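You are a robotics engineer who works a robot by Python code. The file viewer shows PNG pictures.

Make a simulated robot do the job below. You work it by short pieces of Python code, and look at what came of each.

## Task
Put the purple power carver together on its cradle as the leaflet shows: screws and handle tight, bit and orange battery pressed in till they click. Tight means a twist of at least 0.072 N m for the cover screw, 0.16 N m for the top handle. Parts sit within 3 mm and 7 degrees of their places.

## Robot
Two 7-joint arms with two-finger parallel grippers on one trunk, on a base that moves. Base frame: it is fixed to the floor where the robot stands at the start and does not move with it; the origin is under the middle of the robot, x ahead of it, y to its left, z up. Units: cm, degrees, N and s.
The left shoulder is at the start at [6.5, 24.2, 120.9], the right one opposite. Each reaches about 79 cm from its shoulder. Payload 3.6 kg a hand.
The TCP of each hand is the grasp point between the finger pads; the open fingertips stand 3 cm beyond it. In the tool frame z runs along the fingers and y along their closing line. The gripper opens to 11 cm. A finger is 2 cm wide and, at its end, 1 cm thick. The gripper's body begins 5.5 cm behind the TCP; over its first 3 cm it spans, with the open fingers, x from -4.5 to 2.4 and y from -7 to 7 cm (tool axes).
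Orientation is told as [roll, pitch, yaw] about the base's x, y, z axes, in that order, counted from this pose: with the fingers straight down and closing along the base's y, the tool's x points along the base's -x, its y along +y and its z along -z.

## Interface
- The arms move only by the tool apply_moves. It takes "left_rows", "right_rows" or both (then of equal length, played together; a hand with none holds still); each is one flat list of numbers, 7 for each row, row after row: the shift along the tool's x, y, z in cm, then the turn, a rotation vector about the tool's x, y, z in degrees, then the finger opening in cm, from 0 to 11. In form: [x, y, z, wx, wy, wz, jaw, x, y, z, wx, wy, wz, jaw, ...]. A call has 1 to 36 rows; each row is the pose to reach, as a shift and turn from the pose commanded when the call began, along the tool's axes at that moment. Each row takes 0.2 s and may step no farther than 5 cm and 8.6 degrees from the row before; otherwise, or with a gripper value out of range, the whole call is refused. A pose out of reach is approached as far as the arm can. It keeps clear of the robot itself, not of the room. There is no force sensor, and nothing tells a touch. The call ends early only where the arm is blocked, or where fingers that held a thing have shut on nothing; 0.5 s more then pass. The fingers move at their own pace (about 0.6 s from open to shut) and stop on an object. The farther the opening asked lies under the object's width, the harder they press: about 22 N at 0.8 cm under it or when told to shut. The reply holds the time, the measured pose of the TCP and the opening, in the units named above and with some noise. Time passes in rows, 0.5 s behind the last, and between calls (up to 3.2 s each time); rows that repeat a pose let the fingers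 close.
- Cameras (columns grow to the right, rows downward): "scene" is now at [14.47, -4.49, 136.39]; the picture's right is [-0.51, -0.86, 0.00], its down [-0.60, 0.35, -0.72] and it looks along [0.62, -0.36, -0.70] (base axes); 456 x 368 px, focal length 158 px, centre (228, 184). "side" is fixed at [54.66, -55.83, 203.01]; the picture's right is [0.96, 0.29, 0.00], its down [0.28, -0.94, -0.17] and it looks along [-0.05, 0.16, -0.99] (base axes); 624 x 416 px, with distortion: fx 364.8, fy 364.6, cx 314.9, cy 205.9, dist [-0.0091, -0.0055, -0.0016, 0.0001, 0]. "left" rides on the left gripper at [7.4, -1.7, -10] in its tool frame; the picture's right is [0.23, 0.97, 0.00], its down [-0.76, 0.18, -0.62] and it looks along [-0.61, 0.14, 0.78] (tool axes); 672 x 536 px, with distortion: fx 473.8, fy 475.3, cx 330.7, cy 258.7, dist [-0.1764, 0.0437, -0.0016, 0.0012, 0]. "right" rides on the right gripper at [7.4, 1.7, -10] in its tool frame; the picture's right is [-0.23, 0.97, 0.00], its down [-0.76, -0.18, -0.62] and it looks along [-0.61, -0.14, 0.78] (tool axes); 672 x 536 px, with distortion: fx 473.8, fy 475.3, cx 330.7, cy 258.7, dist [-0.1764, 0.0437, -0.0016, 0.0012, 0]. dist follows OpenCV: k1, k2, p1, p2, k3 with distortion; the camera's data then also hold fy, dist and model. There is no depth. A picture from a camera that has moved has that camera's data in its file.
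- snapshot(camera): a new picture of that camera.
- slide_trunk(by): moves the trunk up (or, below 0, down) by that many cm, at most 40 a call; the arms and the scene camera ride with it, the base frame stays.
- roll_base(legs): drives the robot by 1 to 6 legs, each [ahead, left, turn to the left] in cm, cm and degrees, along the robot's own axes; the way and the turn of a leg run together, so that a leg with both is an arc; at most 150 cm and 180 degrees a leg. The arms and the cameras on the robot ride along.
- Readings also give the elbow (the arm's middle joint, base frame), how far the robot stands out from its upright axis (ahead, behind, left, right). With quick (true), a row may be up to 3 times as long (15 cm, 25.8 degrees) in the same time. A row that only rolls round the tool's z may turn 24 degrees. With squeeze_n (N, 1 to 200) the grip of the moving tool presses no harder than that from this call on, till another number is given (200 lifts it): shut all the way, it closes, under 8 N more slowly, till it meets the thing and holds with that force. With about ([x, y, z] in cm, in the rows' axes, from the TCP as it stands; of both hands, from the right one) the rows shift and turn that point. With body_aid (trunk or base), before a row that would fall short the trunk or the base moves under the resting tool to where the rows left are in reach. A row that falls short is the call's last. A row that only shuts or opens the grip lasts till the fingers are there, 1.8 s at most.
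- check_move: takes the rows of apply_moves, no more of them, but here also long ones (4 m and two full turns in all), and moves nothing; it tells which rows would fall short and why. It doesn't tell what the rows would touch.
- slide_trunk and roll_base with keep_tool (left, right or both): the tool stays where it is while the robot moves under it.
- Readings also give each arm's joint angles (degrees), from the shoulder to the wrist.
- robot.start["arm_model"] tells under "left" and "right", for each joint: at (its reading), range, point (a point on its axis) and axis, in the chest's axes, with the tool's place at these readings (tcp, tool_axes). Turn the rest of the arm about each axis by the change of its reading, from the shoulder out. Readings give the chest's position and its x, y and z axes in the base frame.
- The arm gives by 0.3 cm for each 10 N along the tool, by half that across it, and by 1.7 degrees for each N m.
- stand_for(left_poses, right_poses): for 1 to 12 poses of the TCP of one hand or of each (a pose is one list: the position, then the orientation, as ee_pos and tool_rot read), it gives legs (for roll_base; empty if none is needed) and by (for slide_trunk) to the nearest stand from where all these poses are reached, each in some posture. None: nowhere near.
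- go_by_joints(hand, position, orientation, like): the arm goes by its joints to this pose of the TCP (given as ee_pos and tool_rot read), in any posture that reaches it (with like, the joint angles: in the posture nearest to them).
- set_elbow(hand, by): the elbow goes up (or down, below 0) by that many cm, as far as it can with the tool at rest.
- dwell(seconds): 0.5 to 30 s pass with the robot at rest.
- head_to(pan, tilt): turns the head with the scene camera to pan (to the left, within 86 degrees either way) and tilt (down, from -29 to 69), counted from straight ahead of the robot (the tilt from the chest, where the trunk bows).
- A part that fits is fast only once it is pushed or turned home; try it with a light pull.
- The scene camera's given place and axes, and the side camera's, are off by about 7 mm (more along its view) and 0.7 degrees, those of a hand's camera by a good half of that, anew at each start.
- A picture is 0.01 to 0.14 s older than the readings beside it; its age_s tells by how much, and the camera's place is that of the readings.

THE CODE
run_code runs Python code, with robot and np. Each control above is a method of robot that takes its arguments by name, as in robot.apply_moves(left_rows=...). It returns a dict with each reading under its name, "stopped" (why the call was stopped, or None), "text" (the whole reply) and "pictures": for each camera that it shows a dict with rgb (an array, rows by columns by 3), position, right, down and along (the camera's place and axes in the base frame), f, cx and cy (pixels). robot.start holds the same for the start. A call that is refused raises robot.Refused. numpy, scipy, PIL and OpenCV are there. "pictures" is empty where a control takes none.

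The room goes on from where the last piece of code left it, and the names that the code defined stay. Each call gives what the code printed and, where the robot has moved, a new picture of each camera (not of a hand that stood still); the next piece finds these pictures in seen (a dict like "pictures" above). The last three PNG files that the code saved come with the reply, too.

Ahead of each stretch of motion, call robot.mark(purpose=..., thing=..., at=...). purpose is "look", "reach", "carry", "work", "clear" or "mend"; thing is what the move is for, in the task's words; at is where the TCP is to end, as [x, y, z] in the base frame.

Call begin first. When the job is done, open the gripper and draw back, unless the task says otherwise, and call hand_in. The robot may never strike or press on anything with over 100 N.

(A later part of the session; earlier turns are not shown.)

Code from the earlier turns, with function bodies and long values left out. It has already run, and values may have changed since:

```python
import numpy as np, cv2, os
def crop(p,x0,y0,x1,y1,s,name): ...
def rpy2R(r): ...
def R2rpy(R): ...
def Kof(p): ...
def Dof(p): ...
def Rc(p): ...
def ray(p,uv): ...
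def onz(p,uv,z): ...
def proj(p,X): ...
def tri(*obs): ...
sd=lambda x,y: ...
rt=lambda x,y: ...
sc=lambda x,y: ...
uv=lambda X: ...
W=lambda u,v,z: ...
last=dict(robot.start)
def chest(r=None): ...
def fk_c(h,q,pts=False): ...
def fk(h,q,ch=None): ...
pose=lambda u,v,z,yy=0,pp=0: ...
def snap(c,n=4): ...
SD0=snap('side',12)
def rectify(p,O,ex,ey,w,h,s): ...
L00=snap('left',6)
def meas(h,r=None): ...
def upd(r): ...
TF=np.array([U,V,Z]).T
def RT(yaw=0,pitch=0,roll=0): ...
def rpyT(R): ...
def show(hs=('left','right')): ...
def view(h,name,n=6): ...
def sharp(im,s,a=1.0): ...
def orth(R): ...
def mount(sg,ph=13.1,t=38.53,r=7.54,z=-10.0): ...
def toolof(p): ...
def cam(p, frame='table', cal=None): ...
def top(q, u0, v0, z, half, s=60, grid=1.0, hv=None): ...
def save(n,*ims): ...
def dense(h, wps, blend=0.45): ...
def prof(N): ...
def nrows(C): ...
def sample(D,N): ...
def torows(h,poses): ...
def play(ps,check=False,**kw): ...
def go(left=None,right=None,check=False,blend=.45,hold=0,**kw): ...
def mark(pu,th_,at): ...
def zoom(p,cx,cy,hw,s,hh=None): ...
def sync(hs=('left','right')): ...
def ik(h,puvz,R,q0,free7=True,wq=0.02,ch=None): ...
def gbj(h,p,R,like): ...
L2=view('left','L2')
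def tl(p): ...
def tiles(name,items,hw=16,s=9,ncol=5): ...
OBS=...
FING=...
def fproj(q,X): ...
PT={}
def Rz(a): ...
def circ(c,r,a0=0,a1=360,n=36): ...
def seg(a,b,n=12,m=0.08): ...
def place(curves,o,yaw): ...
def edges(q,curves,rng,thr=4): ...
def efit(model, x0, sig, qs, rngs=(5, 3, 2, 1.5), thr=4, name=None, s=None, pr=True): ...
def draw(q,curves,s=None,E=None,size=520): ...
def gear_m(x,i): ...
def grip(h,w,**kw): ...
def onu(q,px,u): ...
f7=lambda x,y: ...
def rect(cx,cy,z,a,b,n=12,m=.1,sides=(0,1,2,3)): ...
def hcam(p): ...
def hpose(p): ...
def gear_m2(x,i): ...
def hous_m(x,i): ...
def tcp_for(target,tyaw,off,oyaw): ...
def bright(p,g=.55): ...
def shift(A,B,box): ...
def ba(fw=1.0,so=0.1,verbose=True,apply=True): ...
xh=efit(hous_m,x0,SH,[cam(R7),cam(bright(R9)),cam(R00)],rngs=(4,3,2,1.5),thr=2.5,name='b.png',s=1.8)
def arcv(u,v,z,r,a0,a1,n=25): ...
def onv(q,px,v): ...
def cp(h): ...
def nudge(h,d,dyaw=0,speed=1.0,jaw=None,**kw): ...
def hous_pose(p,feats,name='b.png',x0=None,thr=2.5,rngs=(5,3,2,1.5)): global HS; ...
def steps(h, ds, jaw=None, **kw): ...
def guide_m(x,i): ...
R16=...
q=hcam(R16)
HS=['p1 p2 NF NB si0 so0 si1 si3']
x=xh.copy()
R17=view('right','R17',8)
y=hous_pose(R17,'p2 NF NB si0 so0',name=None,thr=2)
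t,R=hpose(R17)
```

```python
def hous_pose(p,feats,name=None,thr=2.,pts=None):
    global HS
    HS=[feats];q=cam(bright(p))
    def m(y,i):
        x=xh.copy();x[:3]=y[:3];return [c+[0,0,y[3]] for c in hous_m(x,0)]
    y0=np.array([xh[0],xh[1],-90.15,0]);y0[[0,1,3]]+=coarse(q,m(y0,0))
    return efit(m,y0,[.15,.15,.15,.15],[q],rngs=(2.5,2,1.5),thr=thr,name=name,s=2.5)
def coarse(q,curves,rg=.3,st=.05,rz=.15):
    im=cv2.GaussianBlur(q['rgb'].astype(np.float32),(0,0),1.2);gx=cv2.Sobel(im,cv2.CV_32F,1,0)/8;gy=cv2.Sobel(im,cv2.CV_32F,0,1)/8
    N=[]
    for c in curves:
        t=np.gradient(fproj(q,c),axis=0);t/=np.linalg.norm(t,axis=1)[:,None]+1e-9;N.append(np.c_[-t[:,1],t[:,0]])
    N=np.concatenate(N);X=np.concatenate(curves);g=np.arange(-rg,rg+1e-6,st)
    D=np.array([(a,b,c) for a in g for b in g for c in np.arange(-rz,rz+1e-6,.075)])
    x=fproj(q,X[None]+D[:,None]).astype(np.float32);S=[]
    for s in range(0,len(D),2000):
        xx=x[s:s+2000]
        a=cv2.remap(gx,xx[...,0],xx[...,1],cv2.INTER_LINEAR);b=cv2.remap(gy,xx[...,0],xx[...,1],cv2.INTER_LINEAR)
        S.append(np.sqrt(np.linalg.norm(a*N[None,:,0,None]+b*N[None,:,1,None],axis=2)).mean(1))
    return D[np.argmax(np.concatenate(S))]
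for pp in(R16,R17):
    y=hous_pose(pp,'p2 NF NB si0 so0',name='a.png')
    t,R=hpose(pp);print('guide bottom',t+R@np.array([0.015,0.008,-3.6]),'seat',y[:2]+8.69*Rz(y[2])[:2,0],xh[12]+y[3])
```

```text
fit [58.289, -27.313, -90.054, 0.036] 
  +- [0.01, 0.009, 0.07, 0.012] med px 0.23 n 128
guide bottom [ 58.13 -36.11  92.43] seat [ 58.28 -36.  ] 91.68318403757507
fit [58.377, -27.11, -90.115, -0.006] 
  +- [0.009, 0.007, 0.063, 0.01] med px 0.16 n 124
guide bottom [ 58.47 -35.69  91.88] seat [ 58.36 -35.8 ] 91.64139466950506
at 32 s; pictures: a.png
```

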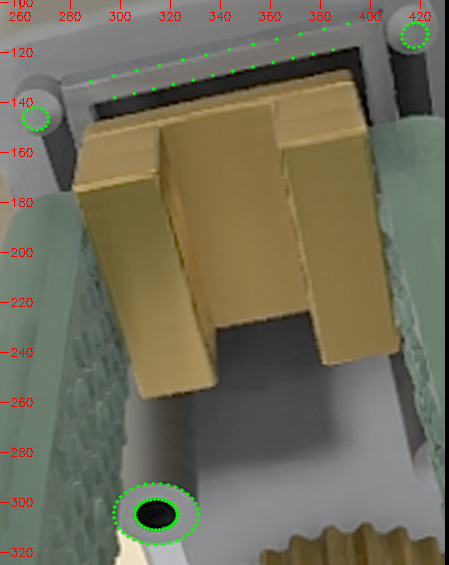

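```python
def chk_guide(n):
    p=view('right',n,8);tl(p);y=hous_pose(p,'p2 NF NB si0 so0')
    t,R=hpose(p);g=t+R@np.array([0.015,0.008,-3.6]);e=g-np.r_[y[:2]+8.69*Rz(y[2])[:2,0],xh[12]+y[3]];print('guide - seat rim',e)
    save('a.png',zoom(bright(p,.45),340,150,90,6,45));return e
r=steps('right',[(-.12,-.12,-.1)])
e=chk_guide('R18')
if np.abs(e[:2]).max()<.05:
    r=steps('right',[(-e[0]*.5,-e[1]*.5,-.3),(-e[0]*.5,-e[1]*.5,-e[2]-.5)]);e=chk_guide('R19')
```

```text
t 32.3 stopped None
right uvz [ 58.18 -36.01  95.39] rpyT [ 0.3  0.1 89.8] w 3.18 err [-0.2  -0.03  0.04] [-0.1  0.3 -0. ] 
   q [91.7, 32.4, -96.8, 120.4, 112.5, -101.2, 30.5] elb [ 54.73 -64.71 117.71]
tool [ 58.26 -35.98  95.4 ] [ 0.17 -0.07 89.95] vs cmd [-0.12  0.    0.05] [0.07 0.17 0.15] w 3.18
fit [58.291, -27.253, -90.095, -0.083] 
  +- [0.009, 0.008, 0.061, 0.011] med px 0.16 n 125
guide - seat rim [-0.03 -0.01  0.24]
t 32.8 stopped None
right uvz [ 58.37 -35.83  94.78] rpyT [ 0.2  0.1 89.8] w 3.18 err [-0.03  0.14  0.17] [-0.1  0.2 -0. ] 
   q [90.9, 32.3, -96.9, 120.0, 111.4, -100.9, 30.1] elb [ 54.9  -64.18 117.49]
tool [ 58.33 -35.93  94.82] [ 0.14 -0.13 89.95] vs cmd [-0.06  0.05  0.21] [0.13 0.14 0.15] w 3.18
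fit [58.367, -27.229, -90.15, -0.149] 
  +- [0.009, 0.007, 0.062, 0.009] med px 0.13 n 125
guide - seat rim [-0.03  0.02 -0.28]
at 33 s; pictures: scene, right, side, a.png
```

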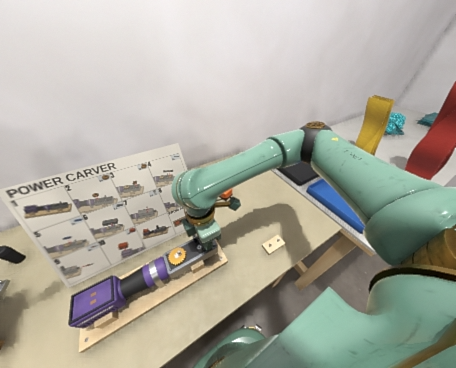

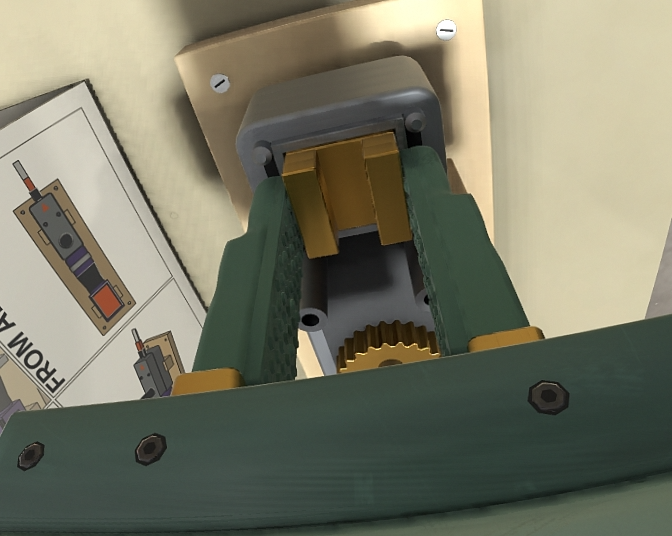

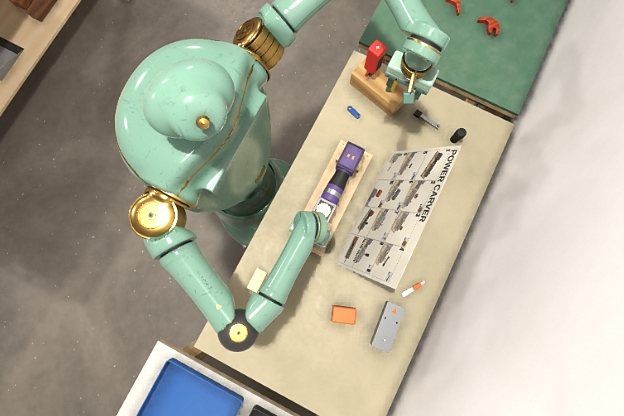

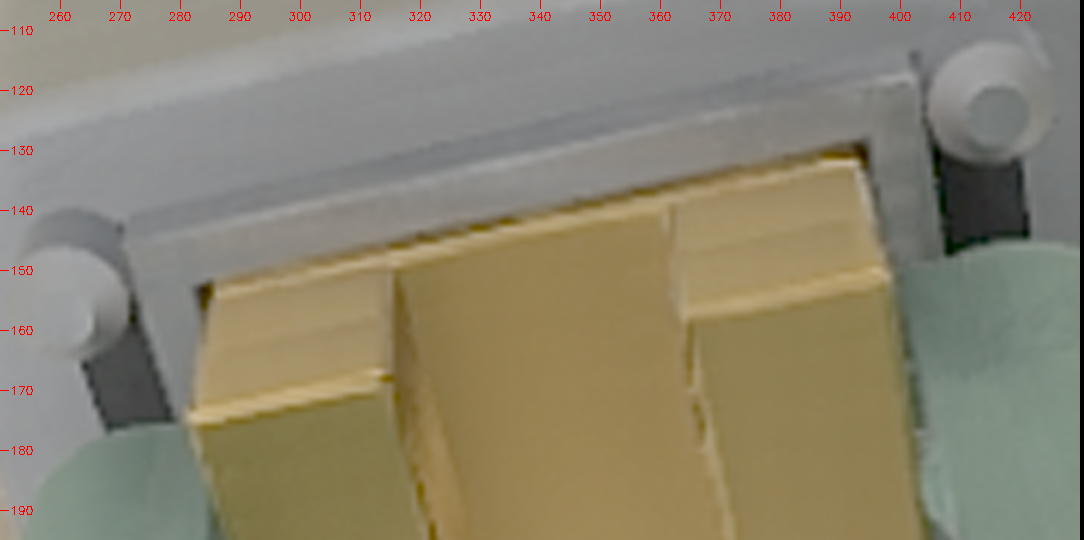

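```python
mark('clear','brass guide',cp('right')+[0,-1,5])
r=steps('right',[(0,0,.2,0,4.2),(0,0,.5),(0,-.1,2),(0,-1,5)])
R20=view('right','R20',6)
mark('reach','plunger',(77,18.3,87))
Lw=[((73,16,106),RT(150),4.),((77,18.3,94),RT(170),4.)]
Rw=[((62,-48,106),RT(78),None),((72,-58,107),RT(45),8.)]
r=go(left=Lw,right=Rw,check=True)
if 'every row' in r['text']:
    r=go(left=Lw,right=Rw)
    L3=view('left','L3',8);R21=view('right','R21',6);tl(L3)
save('a.png',R20['rgb'])
```

```text
t 34.1 stopped None
right uvz [ 58.3  -36.74  99.65] rpyT [-0.1 -0.1 89.9] w 4.14 err [-0.09  0.23  0.04] [ 0.1 -0.1  0.1] 
   q [97.9, 34.5, -95.3, 122.4, 120.1, -103.2, 30.6] elb [ 54.57 -65.39 120.97]
13 rows: every row is in reach
t 37.1 stopped None
left uvz [76.67 18.3  93.77] rpyT [  0.   0. 170.] w 4.01 err [-0.33 -0.   -0.23] [ 0.  0. -0.] 
   q [96.2, 50.6, -105.5, 62.0, -109.3, 89.8, -26.3] elb [ 48.55  20.49 120.18]
right uvz [ 72.12 -57.94 107.09] rpyT [ 0.1 -0.1 44.9] w 7.97 err [0.12 0.06 0.09] [ 0.14 -0.   -0.1 ] 
   q [108.6, 53.6, -96.8, 92.0, 133.7, -112.4, 30.4] elb [ 47.71 -73.3  124.76]
tool [76.68 18.31 93.78] [ -0.08   0.02 170.02] vs cmd [-0.32  0.01 -0.22] [ 0.07 -0.04  0.02] w 4.01
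at 37 s; pictures: scene, right, left, side, a.png
```

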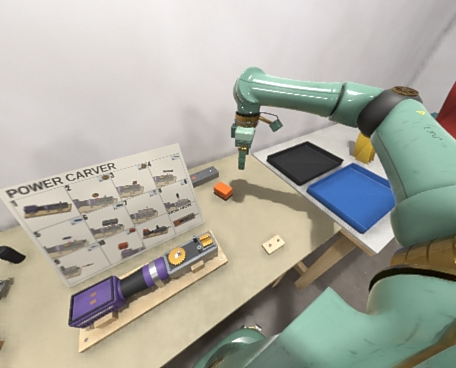

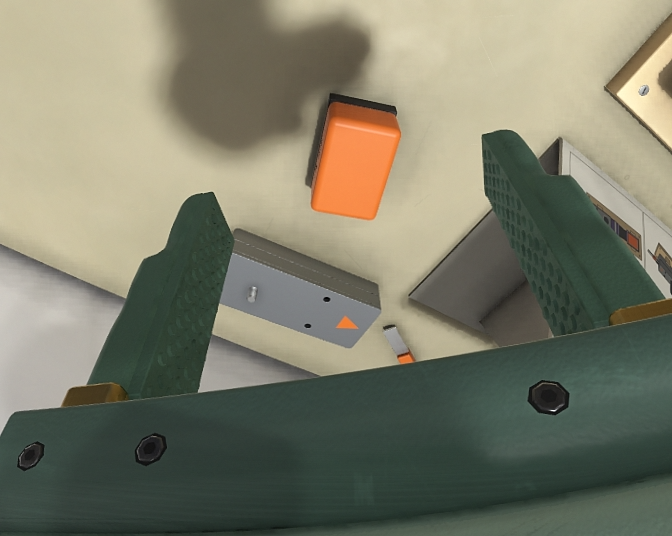

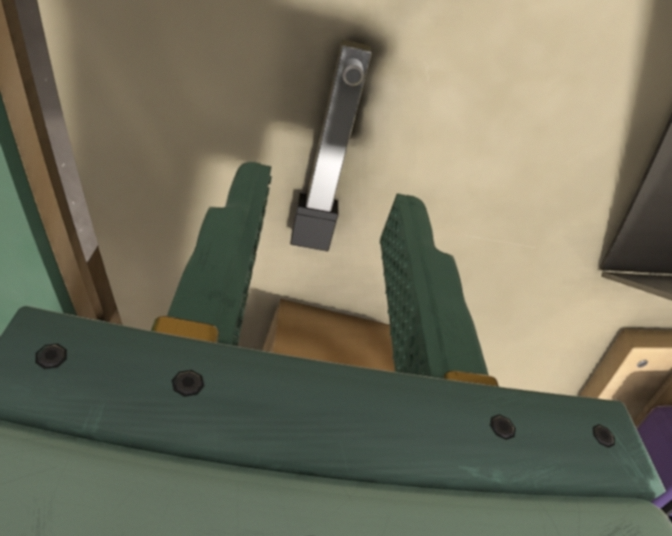

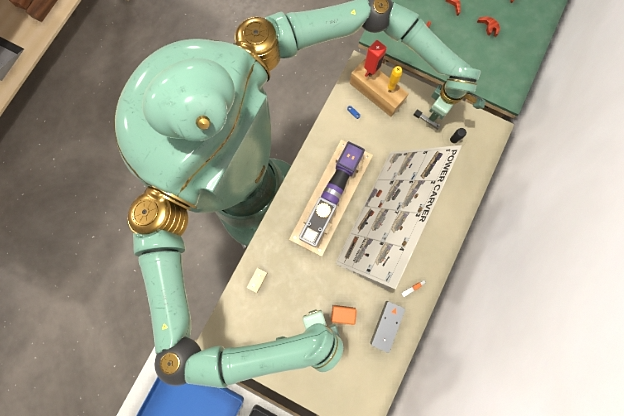

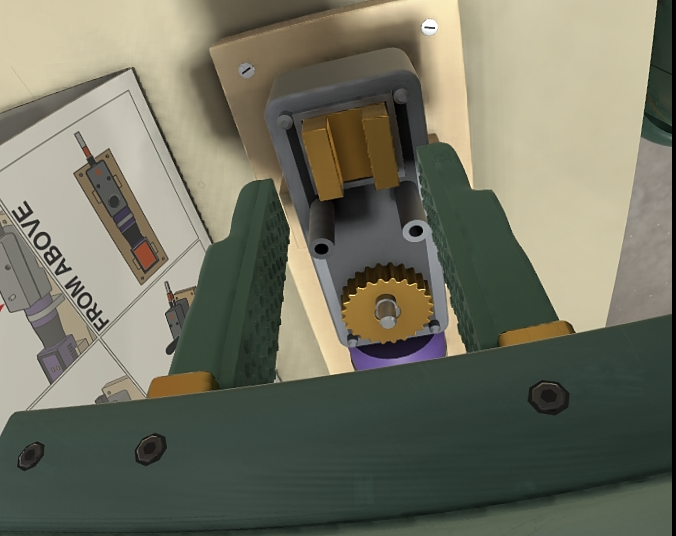

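```python
OL={'ppin':{'L0':(310.5,282),'L1':(608,220.5),'L2':(137,116.5),'L3':(353,75)},
'lh1':{'L0':(326.7,110),'L2':(434,82)},'lh2':{'L0':(347.5,89),'L2':(465.5,103.5)},
'ytop':{'L0':(388.3,267),'L2':(345.5,293.5)},
'htop':{'L0':(285,330.5),'L1':(589,273),'L2':(41,110)},
'wb1':{'L0':(330,216),'L2':(280,164),'L3':(262,349)},
'hd1':{'L0':(348,242),'L2':(231,152),'L3':(291,244)},
}
L=[(v,)+x for o in OL.values() for v,x in o.items()]+[('L1',237,44)]
tiles('a.png',L,hw=14,s=9.5)
tiles('b.png',[('L0',493,216),('L0',472,259),('L1',163,145),('L1',162,196),('L2',425,201),('L2',408,244),('L2',240,159),('L3',397,194),('L3',381,240),('L3',271,166)],hw=14,s=9.5)
save('c.png',zoom(bright(L3,.7),335,150,55,4,115),zoom(bright(L2,.7),185,128,60,6,40))
```

```text
at 37 s; pictures: a.png, b.png, c.png
```

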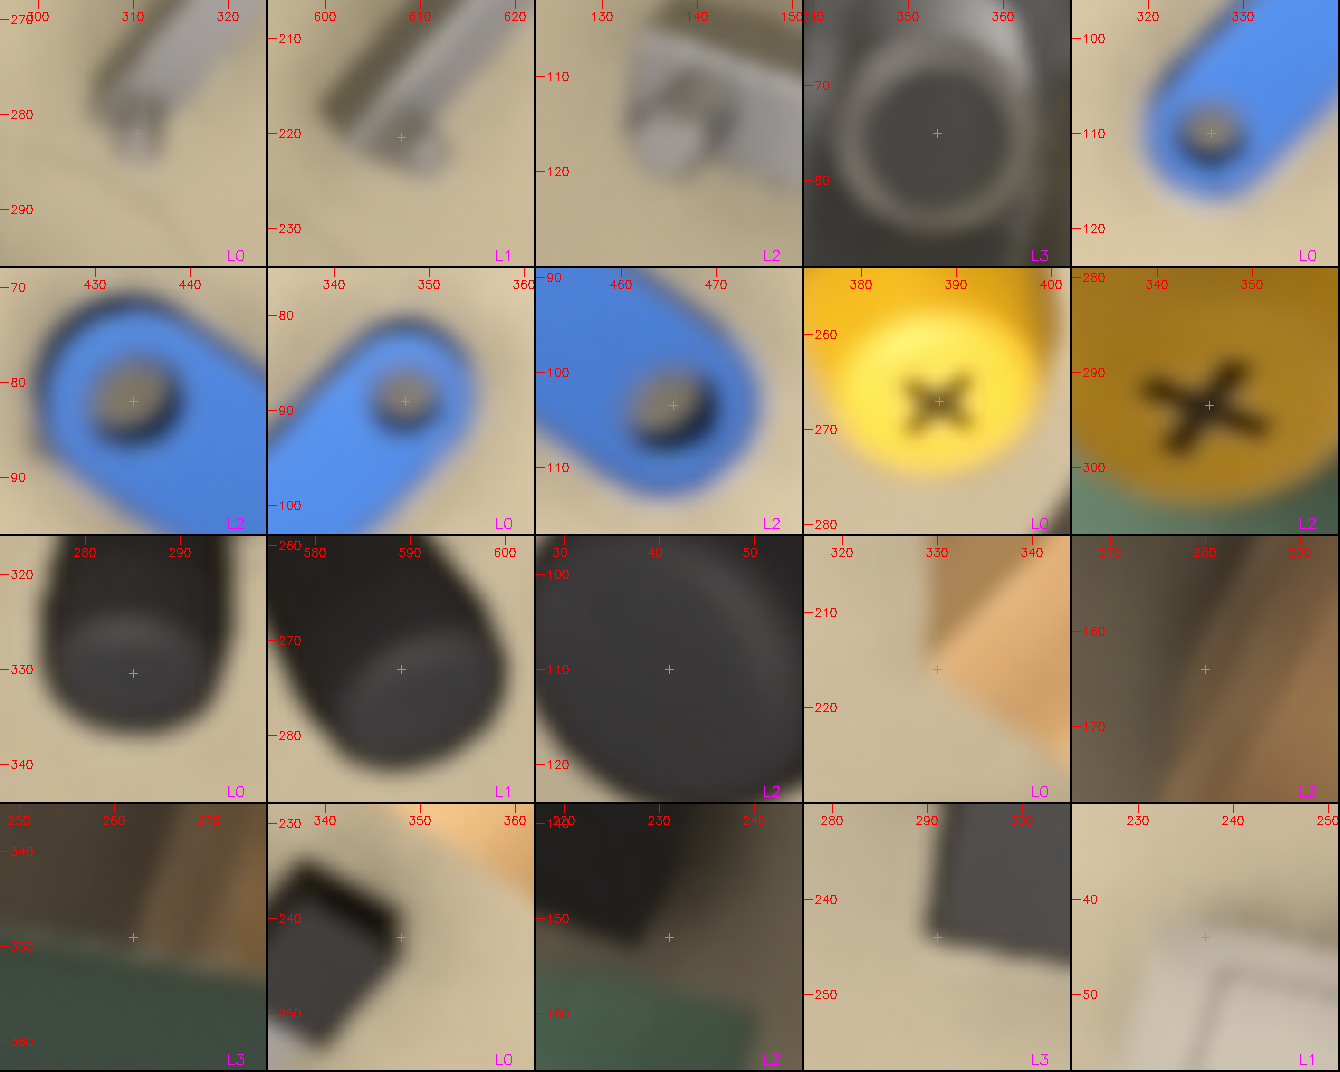

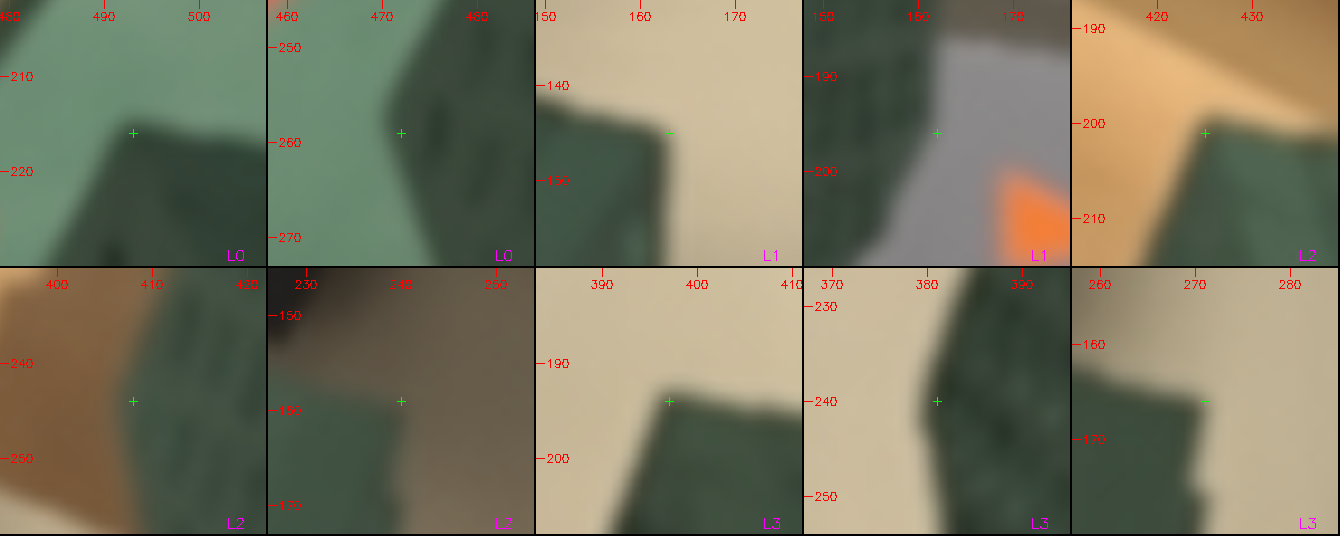

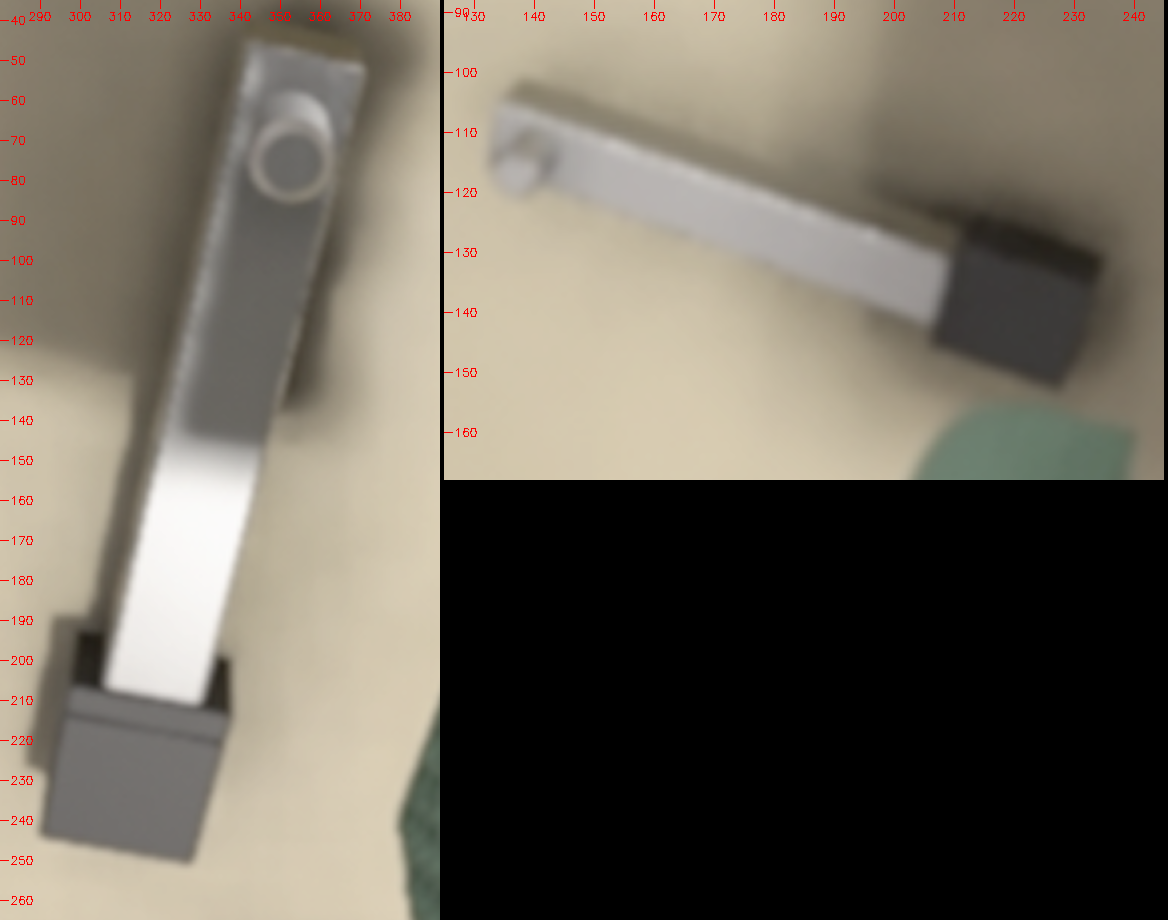

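```python
OBS.update({'ppin':{'L0':(310.4,283),'L1':(610.6,222.3),'L2':(137.4,117.2),'L3':(353,75.8)},
'lh1':{'L0':(326.6,110.2),'L2':(434.2,82.1)},'lh2':{'L0':(347.5,88.7),'L2':(465.5,103.9)},
'ytop':{'L0':(388.0,267.2),'L2':(345.1,293.7)},
'htop':{'L0':(285.3,330.6),'L1':(590.9,275.9)},
'hd1':{'L0':(347.4,243),'L2':(228,153),'L3':(289.6,244.3)},
'hd2':{'L0':(338.6,254),'L2':(205.8,145.5),'L3':(296.7,213.3)},
'hd3':{'L2':(233.8,134.3),'L3':(328.3,251.2)},
})
FING['left']=[((1,1),10.97,(491.6,214.3)),((-1,1),10.97,(470,257.5)),((1,-1),10.97,(163.2,144.3)),((-1,-1),10.97,(161.6,197)),((1,1),5.98,(424.8,198.6)),((-1,1),5.98,(405.7,245)),((1,-1),5.98,(240.4,159.2)),((1,1),4.01,(396.2,192.5)),((-1,1),4.01,(379.2,240)),((1,-1),4.01,(271.4,165.6))]
ba(so=.08)
print(np.linalg.norm(PT['lh1']-PT['lh2']))
```

```text
right [-0.12 -0.65  0.63 -0.13  0.12  0.26] +- [0.04 0.03 0.06 0.09 0.09 0.08]
left [ 0.87 -0.07 -0.32 -0.25 -0.11 -0.48] +- [0.05 0.03 0.07 0.13 0.08 0.09] fing [-0.02 -0.    0.04]
offs {'L0': [0.01, 0.01, 0.04], 'L1': [-0.04, -0.0, -0.02], 'L2': [0.05, 0.04, 0.01], 'L3': [-0.02, -0.05, -0.03], 'R0': [-0.01, -0.06, 0.01], 'R1': [0.02, 0.05, 0.04], 'R16': [0.02, 0.05, -0.05], 'R2': [-0.03, -0.04, 0.02], 'R3': [0.09, 0.03, -0.01], 'R4': [-0.0, -0.02, 0.04], 'R5': [-0.02, 0.03, -0.04], 'R7': [-0.06, -0.1, -0.02], 'R9': [-0.0, 0.04, -0.01]}
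rms px 0.23 []
{'pin': [56.67, -53.74, 86.53], 'scr1': [49.29, -54.02, 86.46], 'cs1': [53.79, -38.38, 85.76], 'cs2': [62.78, -38.39, 85.75], 'leaf': [69.0, -39.84, 84.4], 'blk1': [51.06, -52.34, 85.24], 'blk2': [47.49, -52.31, 85.22], 'cr1': [52.33, -39.83, 85.62], 'cr2': [64.21, -39.87, 85.67], 'g1': [68.32, -59.3, 85.4], 'g2': [69.34, -56.42, 85.59], 'cpNF': [56.05, -37.62, 91.98], 'cpRF': [56.09, -24.75, 92.02], 'cpRB': [60.67, -24.71, 91.88], 'cpNB': [60.55, -37.62, 91.98], 'post1': [56.45, -33.27, 94.41], 'blk3': [47.48, -59.27, 85.22], 'g3': [65.57, -58.25, 85.45], 'ppin': [79.64, 17.57, 86.43], 'lh1': [53.68, 8.93, 84.86], 'lh2': [50.12, 10.12, 84.85], 'ytop': [59.8, 18.93, 103.63], 'htop': [86.88, 16.48, 90.78], 'hd1': [70.91, 19.92, 85.46], 'hd2': [73.02, 19.54, 85.84], 'hd3': [70.57, 17.97, 85.41]}
3.7528854882494818
at 37 s; pictures: none, as the robot has not moved
```

```python
def pl_m(x,i):
    u,v,z,yaw,ha,hb,rb,rz,L,px,pz,pr=x   # origin: head top centre; +x toward the head's free end
    F={'head':rect(0,0,0,ha,hb,sides=(0,1,3)),'hn':rect(0,0,0,ha,hb,sides=(2,)),'rod':[seg((-L,s*rb,-rz),(-ha-.5,s*rb,-rz),24,.03) for s in(1,-1)],'end':[seg((-L,-rb,-rz),(-L,rb,-rz),8)],'pin':[circ((-px,0,pz),pr)]}
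    return place([c for k in PS[i].split() for c in F[k]],(u,v,z),yaw)
PS=['head hn rod end pin','head rod pin','head rod']
SPl=[.3,.3,.3,2,.1,.1,.05,.2,.3,.3,.3,.03]
xp=efit(pl_m,[71.8,18.77,85.5,171.2,1.1,1.,.6,.3,8.6,7.93,.93,.38],SPl,[cam(bright(L3,.7)),cam(bright(L2,.7)),cam(L00)],rngs=(4,3,2,1.5),thr=2,name='a.png')
def track(h,wps,q=None):
    q=np.array(last[h+'_joint angles']) if q is None else q;D=dense(h,wps);out=[]
    for p,R,j in sample(D,max(3,nrows(D['C'][-1])//2)):
        q,e,el=ik(h,TF.T@p,R,q);out.append((q,e,fk(h,q)[2]@TF))
    return out
RED=tri((cam(L00),(449.3,232)),(cam(SD0),(377.3,47)))[0];print('red top',RED)
for q,e,ps in track('left',[((71.8,18.8,87.3),RT(171.2),None)])[-1:]: print(q,ps[3],ps[4],ps[5])
r=go(left=[((71.8,18.8,87.3),RT(171.2),None),((70,15,102),RT(180),None),((60,-15,104),RT(230),None),((58.33,-39.9,101),RT(269.85),None),((58.33,-39.9,95),None,None)],check=True)
```

```text
fit [71.967, 18.803, 85.545, 170.839, 1.152, 0.998, 0.568, 0.034, 8.598, 7.832, 0.976, 0.401] 
  +- [0.02, 0.009, 0.027, 0.074, 0.009, 0.009, 0.006, 0.04, 0.024, 0.022, 0.038, 0.006] med px 0.4 n 340
red top [ 51.27  19.91 107.18]
[  90.55   57.56 -108.05   73.27 -108.67   78.28  -15.72] [ 45.53  22.94 117.73] [ 54.5   23.52 114.19] [ 71.8  18.8 106.3]
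20 rows: every row is in reach
at 37 s; pictures: scene, side, a.png
```

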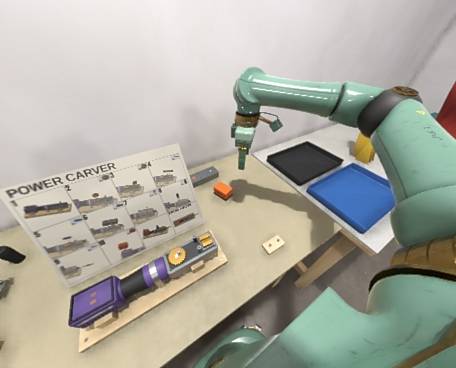

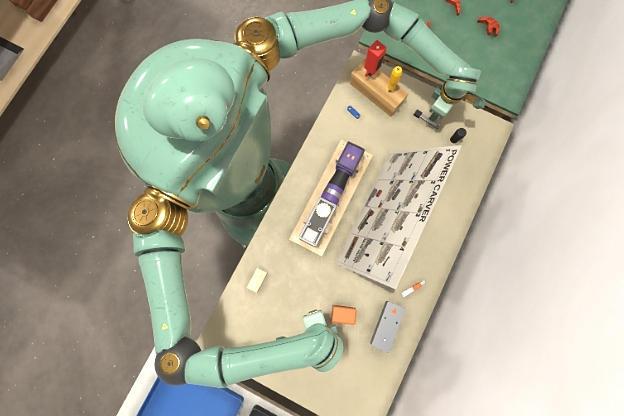

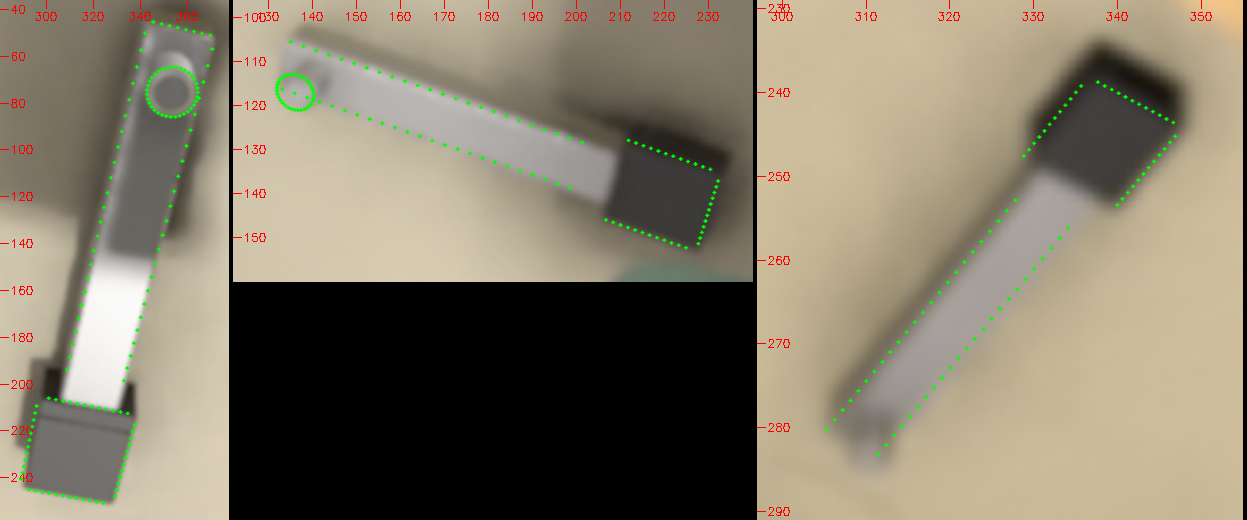

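```python
mark('reach','plunger',(72,18.8,87.3))
r=go(left=[((72.7,18.75,91),RT(170.8),None,3.),((72.25,18.8,87.5),None,None,1.7)])
L4=view('left','L4',8);tl(L4)
PS=['head hn rod']
xp4=efit(pl_m,xp,[.3,.3,.3,2,.1,.002,.05,.2,.3,.3,.3,.03],[cam(bright(L4,.7))],rngs=(6,4,3,2),thr=2,name='a.png')
```

```text
t 39.1 stopped None
left uvz [72.09 19.01 87.4 ] rpyT [ -0.1   0.  170.4] w 4.01 err [-0.16  0.21 -0.1 ] [ 0.1  -0.02 -0.4 ] 
   q [90.2, 57.2, -107.3, 72.2, -108.8, 78.9, -17.4] elb [ 45.7   22.59 117.61]
tool [72.17 19.01 87.43] [ -0.04  -0.16 170.52] vs cmd [-0.08  0.21 -0.07] [ 0.06  0.15 -0.28] w 4.01
fit [71.87, 18.892, 85.172, 171.454, 1.174, 0.998, 0.537, -0.196, 8.599, 7.832, 0.976, 0.401] 
  +- [0.067, 0.01, 0.096, 0.135, 0.011, 0.002, 0.007, 0.094, 0.3, 0.3, 0.3, 0.03] med px 0.19 n 96
at 39 s; pictures: scene, left, side, a.png
```

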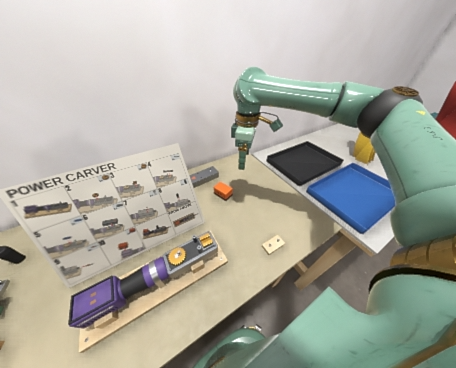

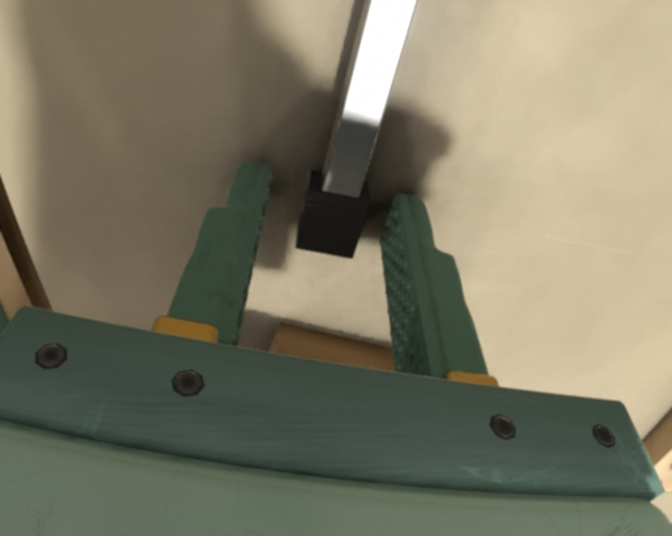

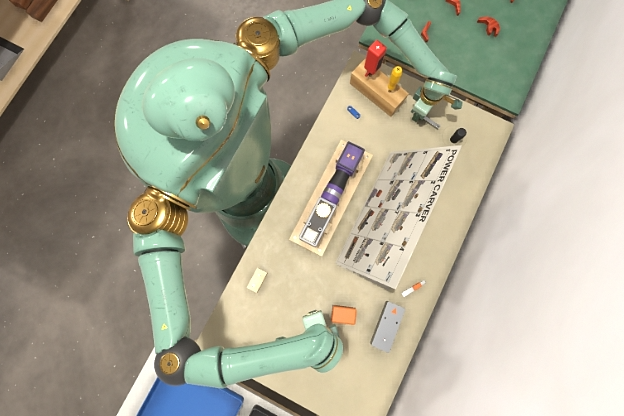

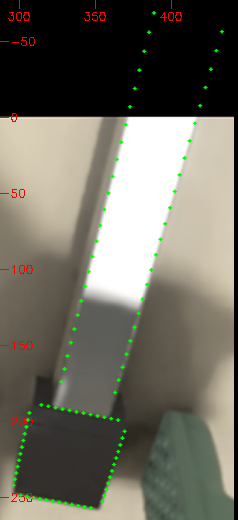

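```python
r=steps('left',[(-.1,-.12,0,.3,1.0)]*2)
L5=view('left','L5',8)
if 1.7<last['left_width']<2.2:
    mark('carry','plunger',(58.33,-39.8,95))
    r=go(left=[((72,17.5,99),RT(178),None),((66,3,108),RT(213),None),((59,-22,106),RT(255),None),((58.5,-39.7,102),RT(269.85),None),((58.5,-39.8,98),None,None,2.)])
    L6=view('left','L6',10);tl(L6)
    print(shift(L5,L6,(290,170,375,265)))
    save('a.png',zoom(bright(L5,.6),340,140,90,3.5,140),zoom(bright(L6,.6),340,140,120,3.5,140))
```

```text
t 39.6 stopped None
left uvz [71.99 18.82 87.42] rpyT [ -0.2   0.  171. ] w 1.95 err [-0.16  0.14 -0.08] [ 0.2  -0.03 -0.1 ] 
   q [90.2, 57.3, -107.3, 72.6, -109.1, 79.0, -16.5] elb [ 45.7   22.59 117.61]
t 44.0 stopped None
left uvz [ 58.29 -39.89  97.96] rpyT [  0.   -0.3 -90.2] w 1.96 err [-0.21 -0.09 -0.04] [-0.3   0.   -0.05] 
   q [90.7, -11.2, -90.9, 81.6, -131.0, 108.3, 147.7] elb [ 56.69 -10.6  117.44]
tool [ 58.44 -39.78  98.07] [ -0.1   -0.29 -90.21] vs cmd [-0.06  0.02  0.07] [-0.29  0.1  -0.06] w 1.96
((0.2978379121982542, 0.020779525575285618), 0.8552232631930599)
at 44 s; pictures: scene, left, side, a.png
```

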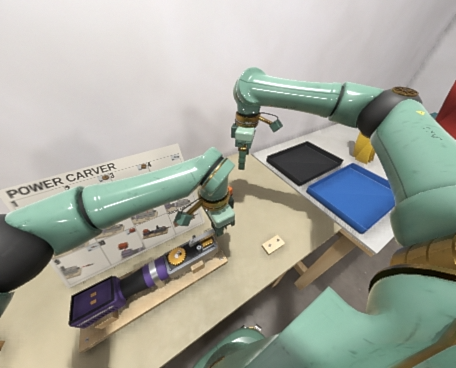

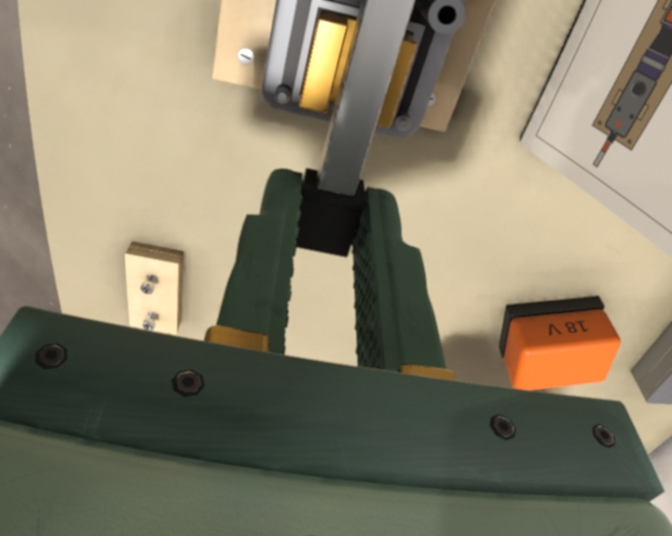

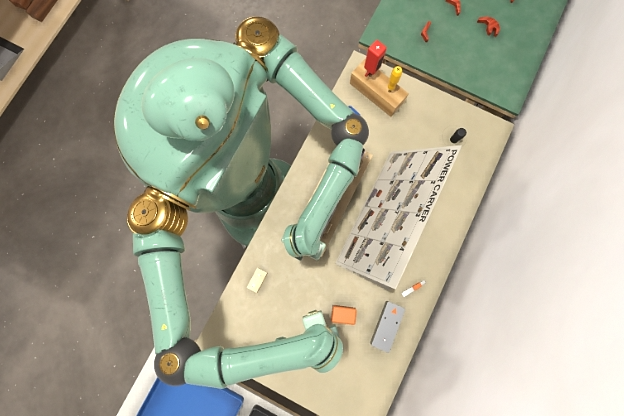

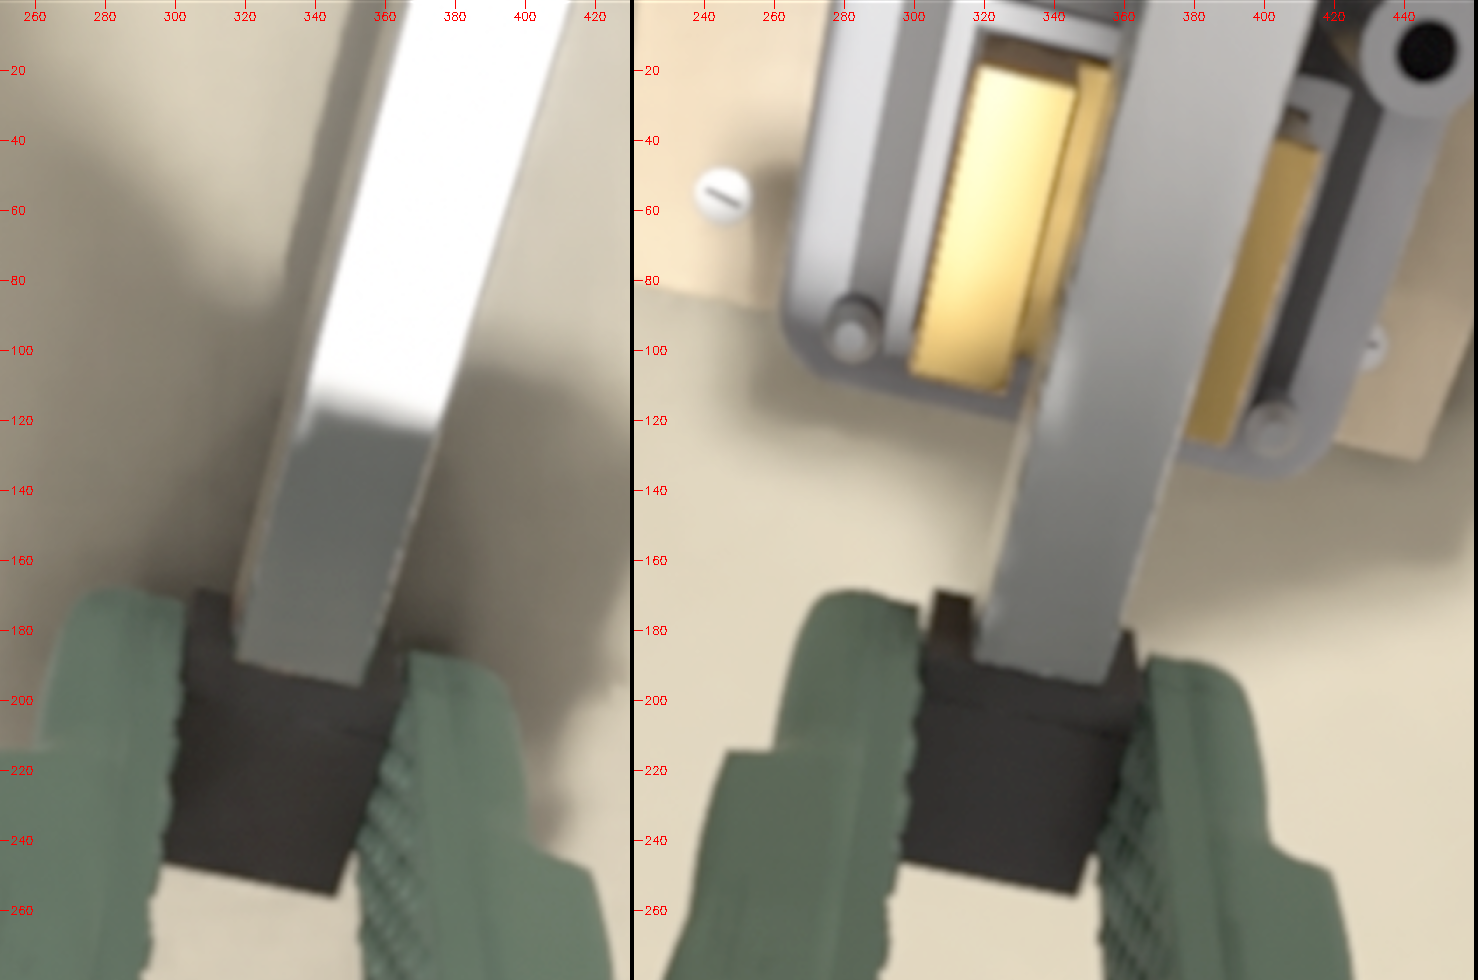

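```python
NEW=[('cs1','L6',(245.5,56.2)),('cpNF','L6',(281.6,96.2)),('cpNB','L6',(402.4,124)),('cr2','L6',(444.5,131.5)),('cr1','L6',(212,78.5)),('leaf','L6',(522,138.5)),('blk1','L6',(182,263)),('blk2','L6',(124,254.5)),('hd1','L4',(296.5,246.5)),('hd3','L4',(352,257.5))]
tiles('a.png',[(v,)+x for k,v,x in NEW],hw=12,s=11)
save('b.png',zoom(bright(L4,.35),335,215,55,7),zoom(bright(L3,.4),315,220,40,9))
```

```text
at 44 s; pictures: a.png, b.png
```

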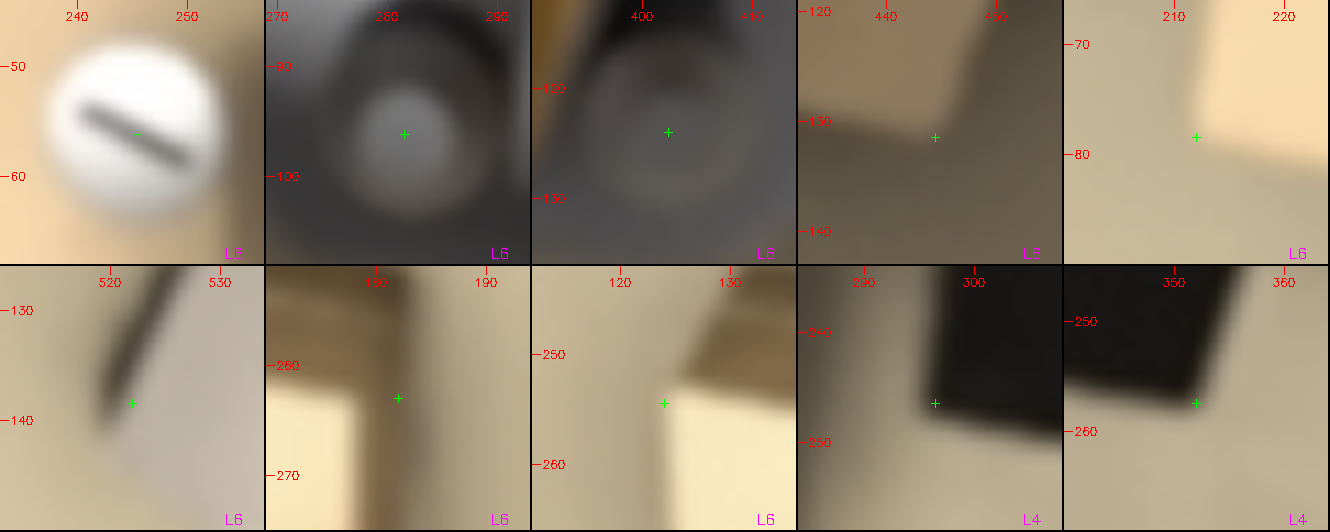

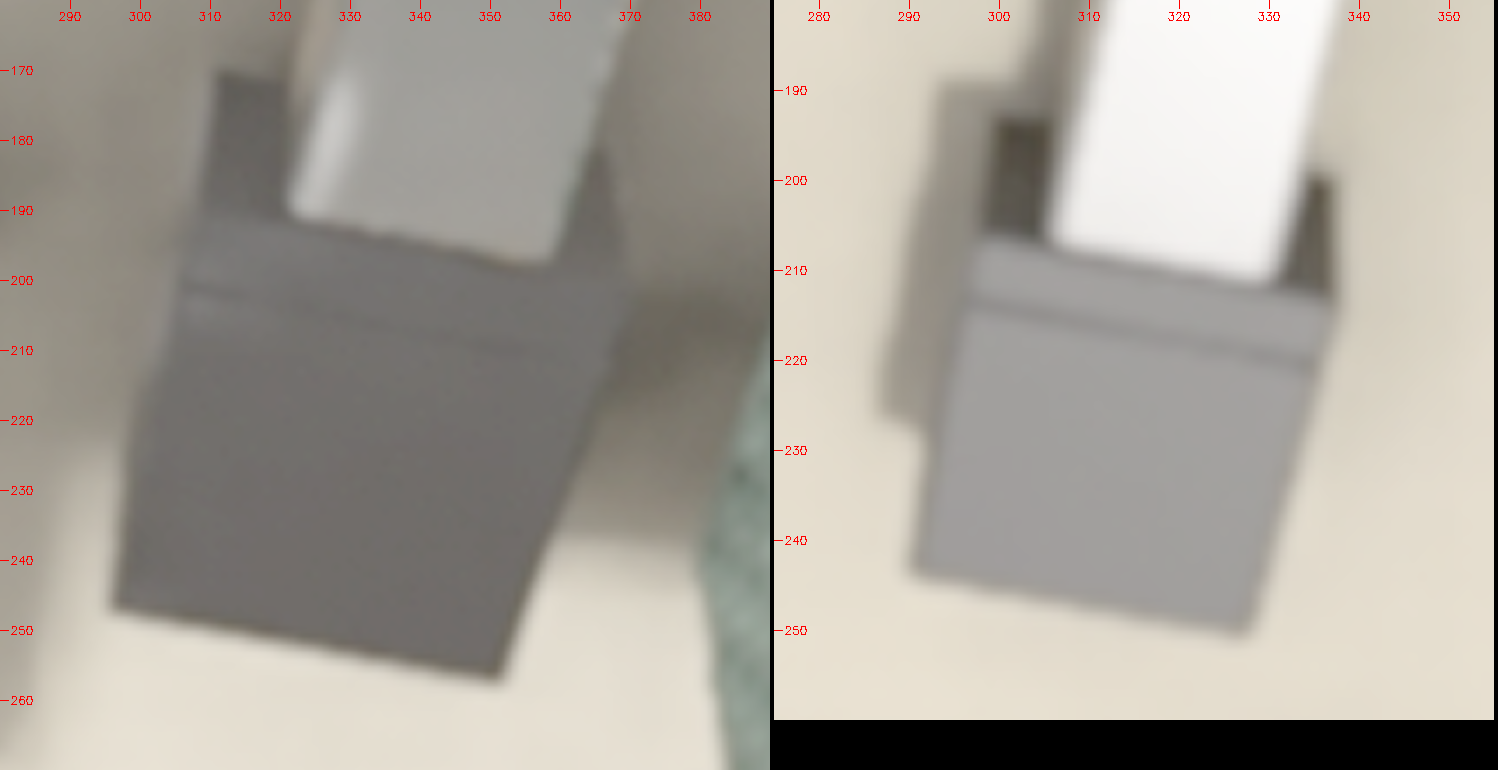

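```python
for k,v,x in [('cs1','L6',(245.4,56.3)),('cpNF','L6',(281.6,96.2)),('cpNB','L6',(402.4,124.3)),('cr2','L6',(444.8,131.8)),('cr1','L6',(211.9,78.6)),('blk1','L6',(178.4,263)),('blk2','L6',(124.2,253.1)),('hd1','L4',(295.4,247.6)),('hd3','L4',(352.4,258.2)),('hd2','L3',(298,206)),('hd2','L4',(307.7,189.3))]: OBS[k][v]=x
ba(so=.08)
PS=['head hn rod end pin','head rod pin','head']
xp=efit(pl_m,xp,[.3,.3,.3,2,.1,.01,.02,.01,.3,.3,.3,.01],[cam(bright(L3,.7)),cam(bright(L2,.7)),cam(bright(L4,.7))],rngs=(4,3,2,1.5),thr=2,name='a.png')
```

```text
right [-0.11 -0.64  0.64 -0.18  0.09  0.24] +- [0.03 0.03 0.06 0.09 0.08 0.07]
left [ 0.84 -0.04 -0.35 -0.08 -0.17 -0.47] +- [0.04 0.02 0.06 0.1  0.07 0.07] fing [-0.02 -0.    0.04]
offs {'L0': [-0.0, 0.06, 0.06], 'L1': [-0.02, -0.01, -0.01], 'L2': [0.01, 0.05, -0.01], 'L3': [0.05, -0.02, -0.05], 'L4': [-0.03, -0.08, 0.02], 'L6': [-0.15, 0.03, -0.04], 'R0': [-0.01, -0.06, 0.01], 'R1': [0.02, 0.07, 0.07], 'R16': [0.04, 0.05, -0.05], 'R2': [-0.01, -0.05, 0.03], 'R3': [0.1, 0.04, 0.0], 'R4': [0.02, -0.03, 0.05], 'R5': [0.0, 0.02, -0.03], 'R7': [-0.06, -0.1, -0.02], 'R9': [0.02, 0.03, -0.03]}
rms px 0.24 []
{'pin': [56.69, -53.76, 86.56], 'scr1': [49.32, -54.04, 86.5], 'cs1': [53.82, -38.38, 85.78], 'cs2': [62.8, -38.4, 85.78], 'leaf': [69.02, -39.84, 84.43], 'blk1': [51.1, -52.35, 85.26], 'blk2': [47.53, -52.34, 85.28], 'cr1': [52.36, -39.84, 85.64], 'cr2': [64.29, -39.85, 85.67], 'g1': [68.35, -59.31, 85.42], 'g2': [69.38, -56.43, 85.59], 'cpNF': [56.06, -37.63, 91.99], 'cpRF': [56.09, -24.76, 92.05], 'cpRB': [60.66, -24.73, 91.92], 'cpNB': [60.56, -37.63, 92.0], 'post1': [56.46, -33.28, 94.41], 'blk3': [47.5, -59.29, 85.24], 'g3': [65.59, -58.26, 85.48], 'ppin': [79.66, 17.59, 86.22], 'lh1': [53.64, 8.9, 84.66], 'lh2': [50.07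, 10.1, 84.65], 'ytop': [59.77, 18.93, 103.54], 'htop': [86.86, 16.44, 90.61], 'hd1': [70.9, 19.94, 85.3], 'hd2': [73.17, 19.6, 85.33], 'hd3': [70.57, 18.0, 85.26]}
fit [71.878, 18.825, 85.27, 170.928, 1.159, 0.996, 0.574, 0.039, 8.7, 7.944, 1.071, 0.405] 
  +- [0.016, 0.006, 0.021, 0.062, 0.007, 0.006, 0.006, 0.01, 0.016, 0.019, 0.034, 0.005] med px 0.36 n 300
at 44 s; pictures: a.png
```

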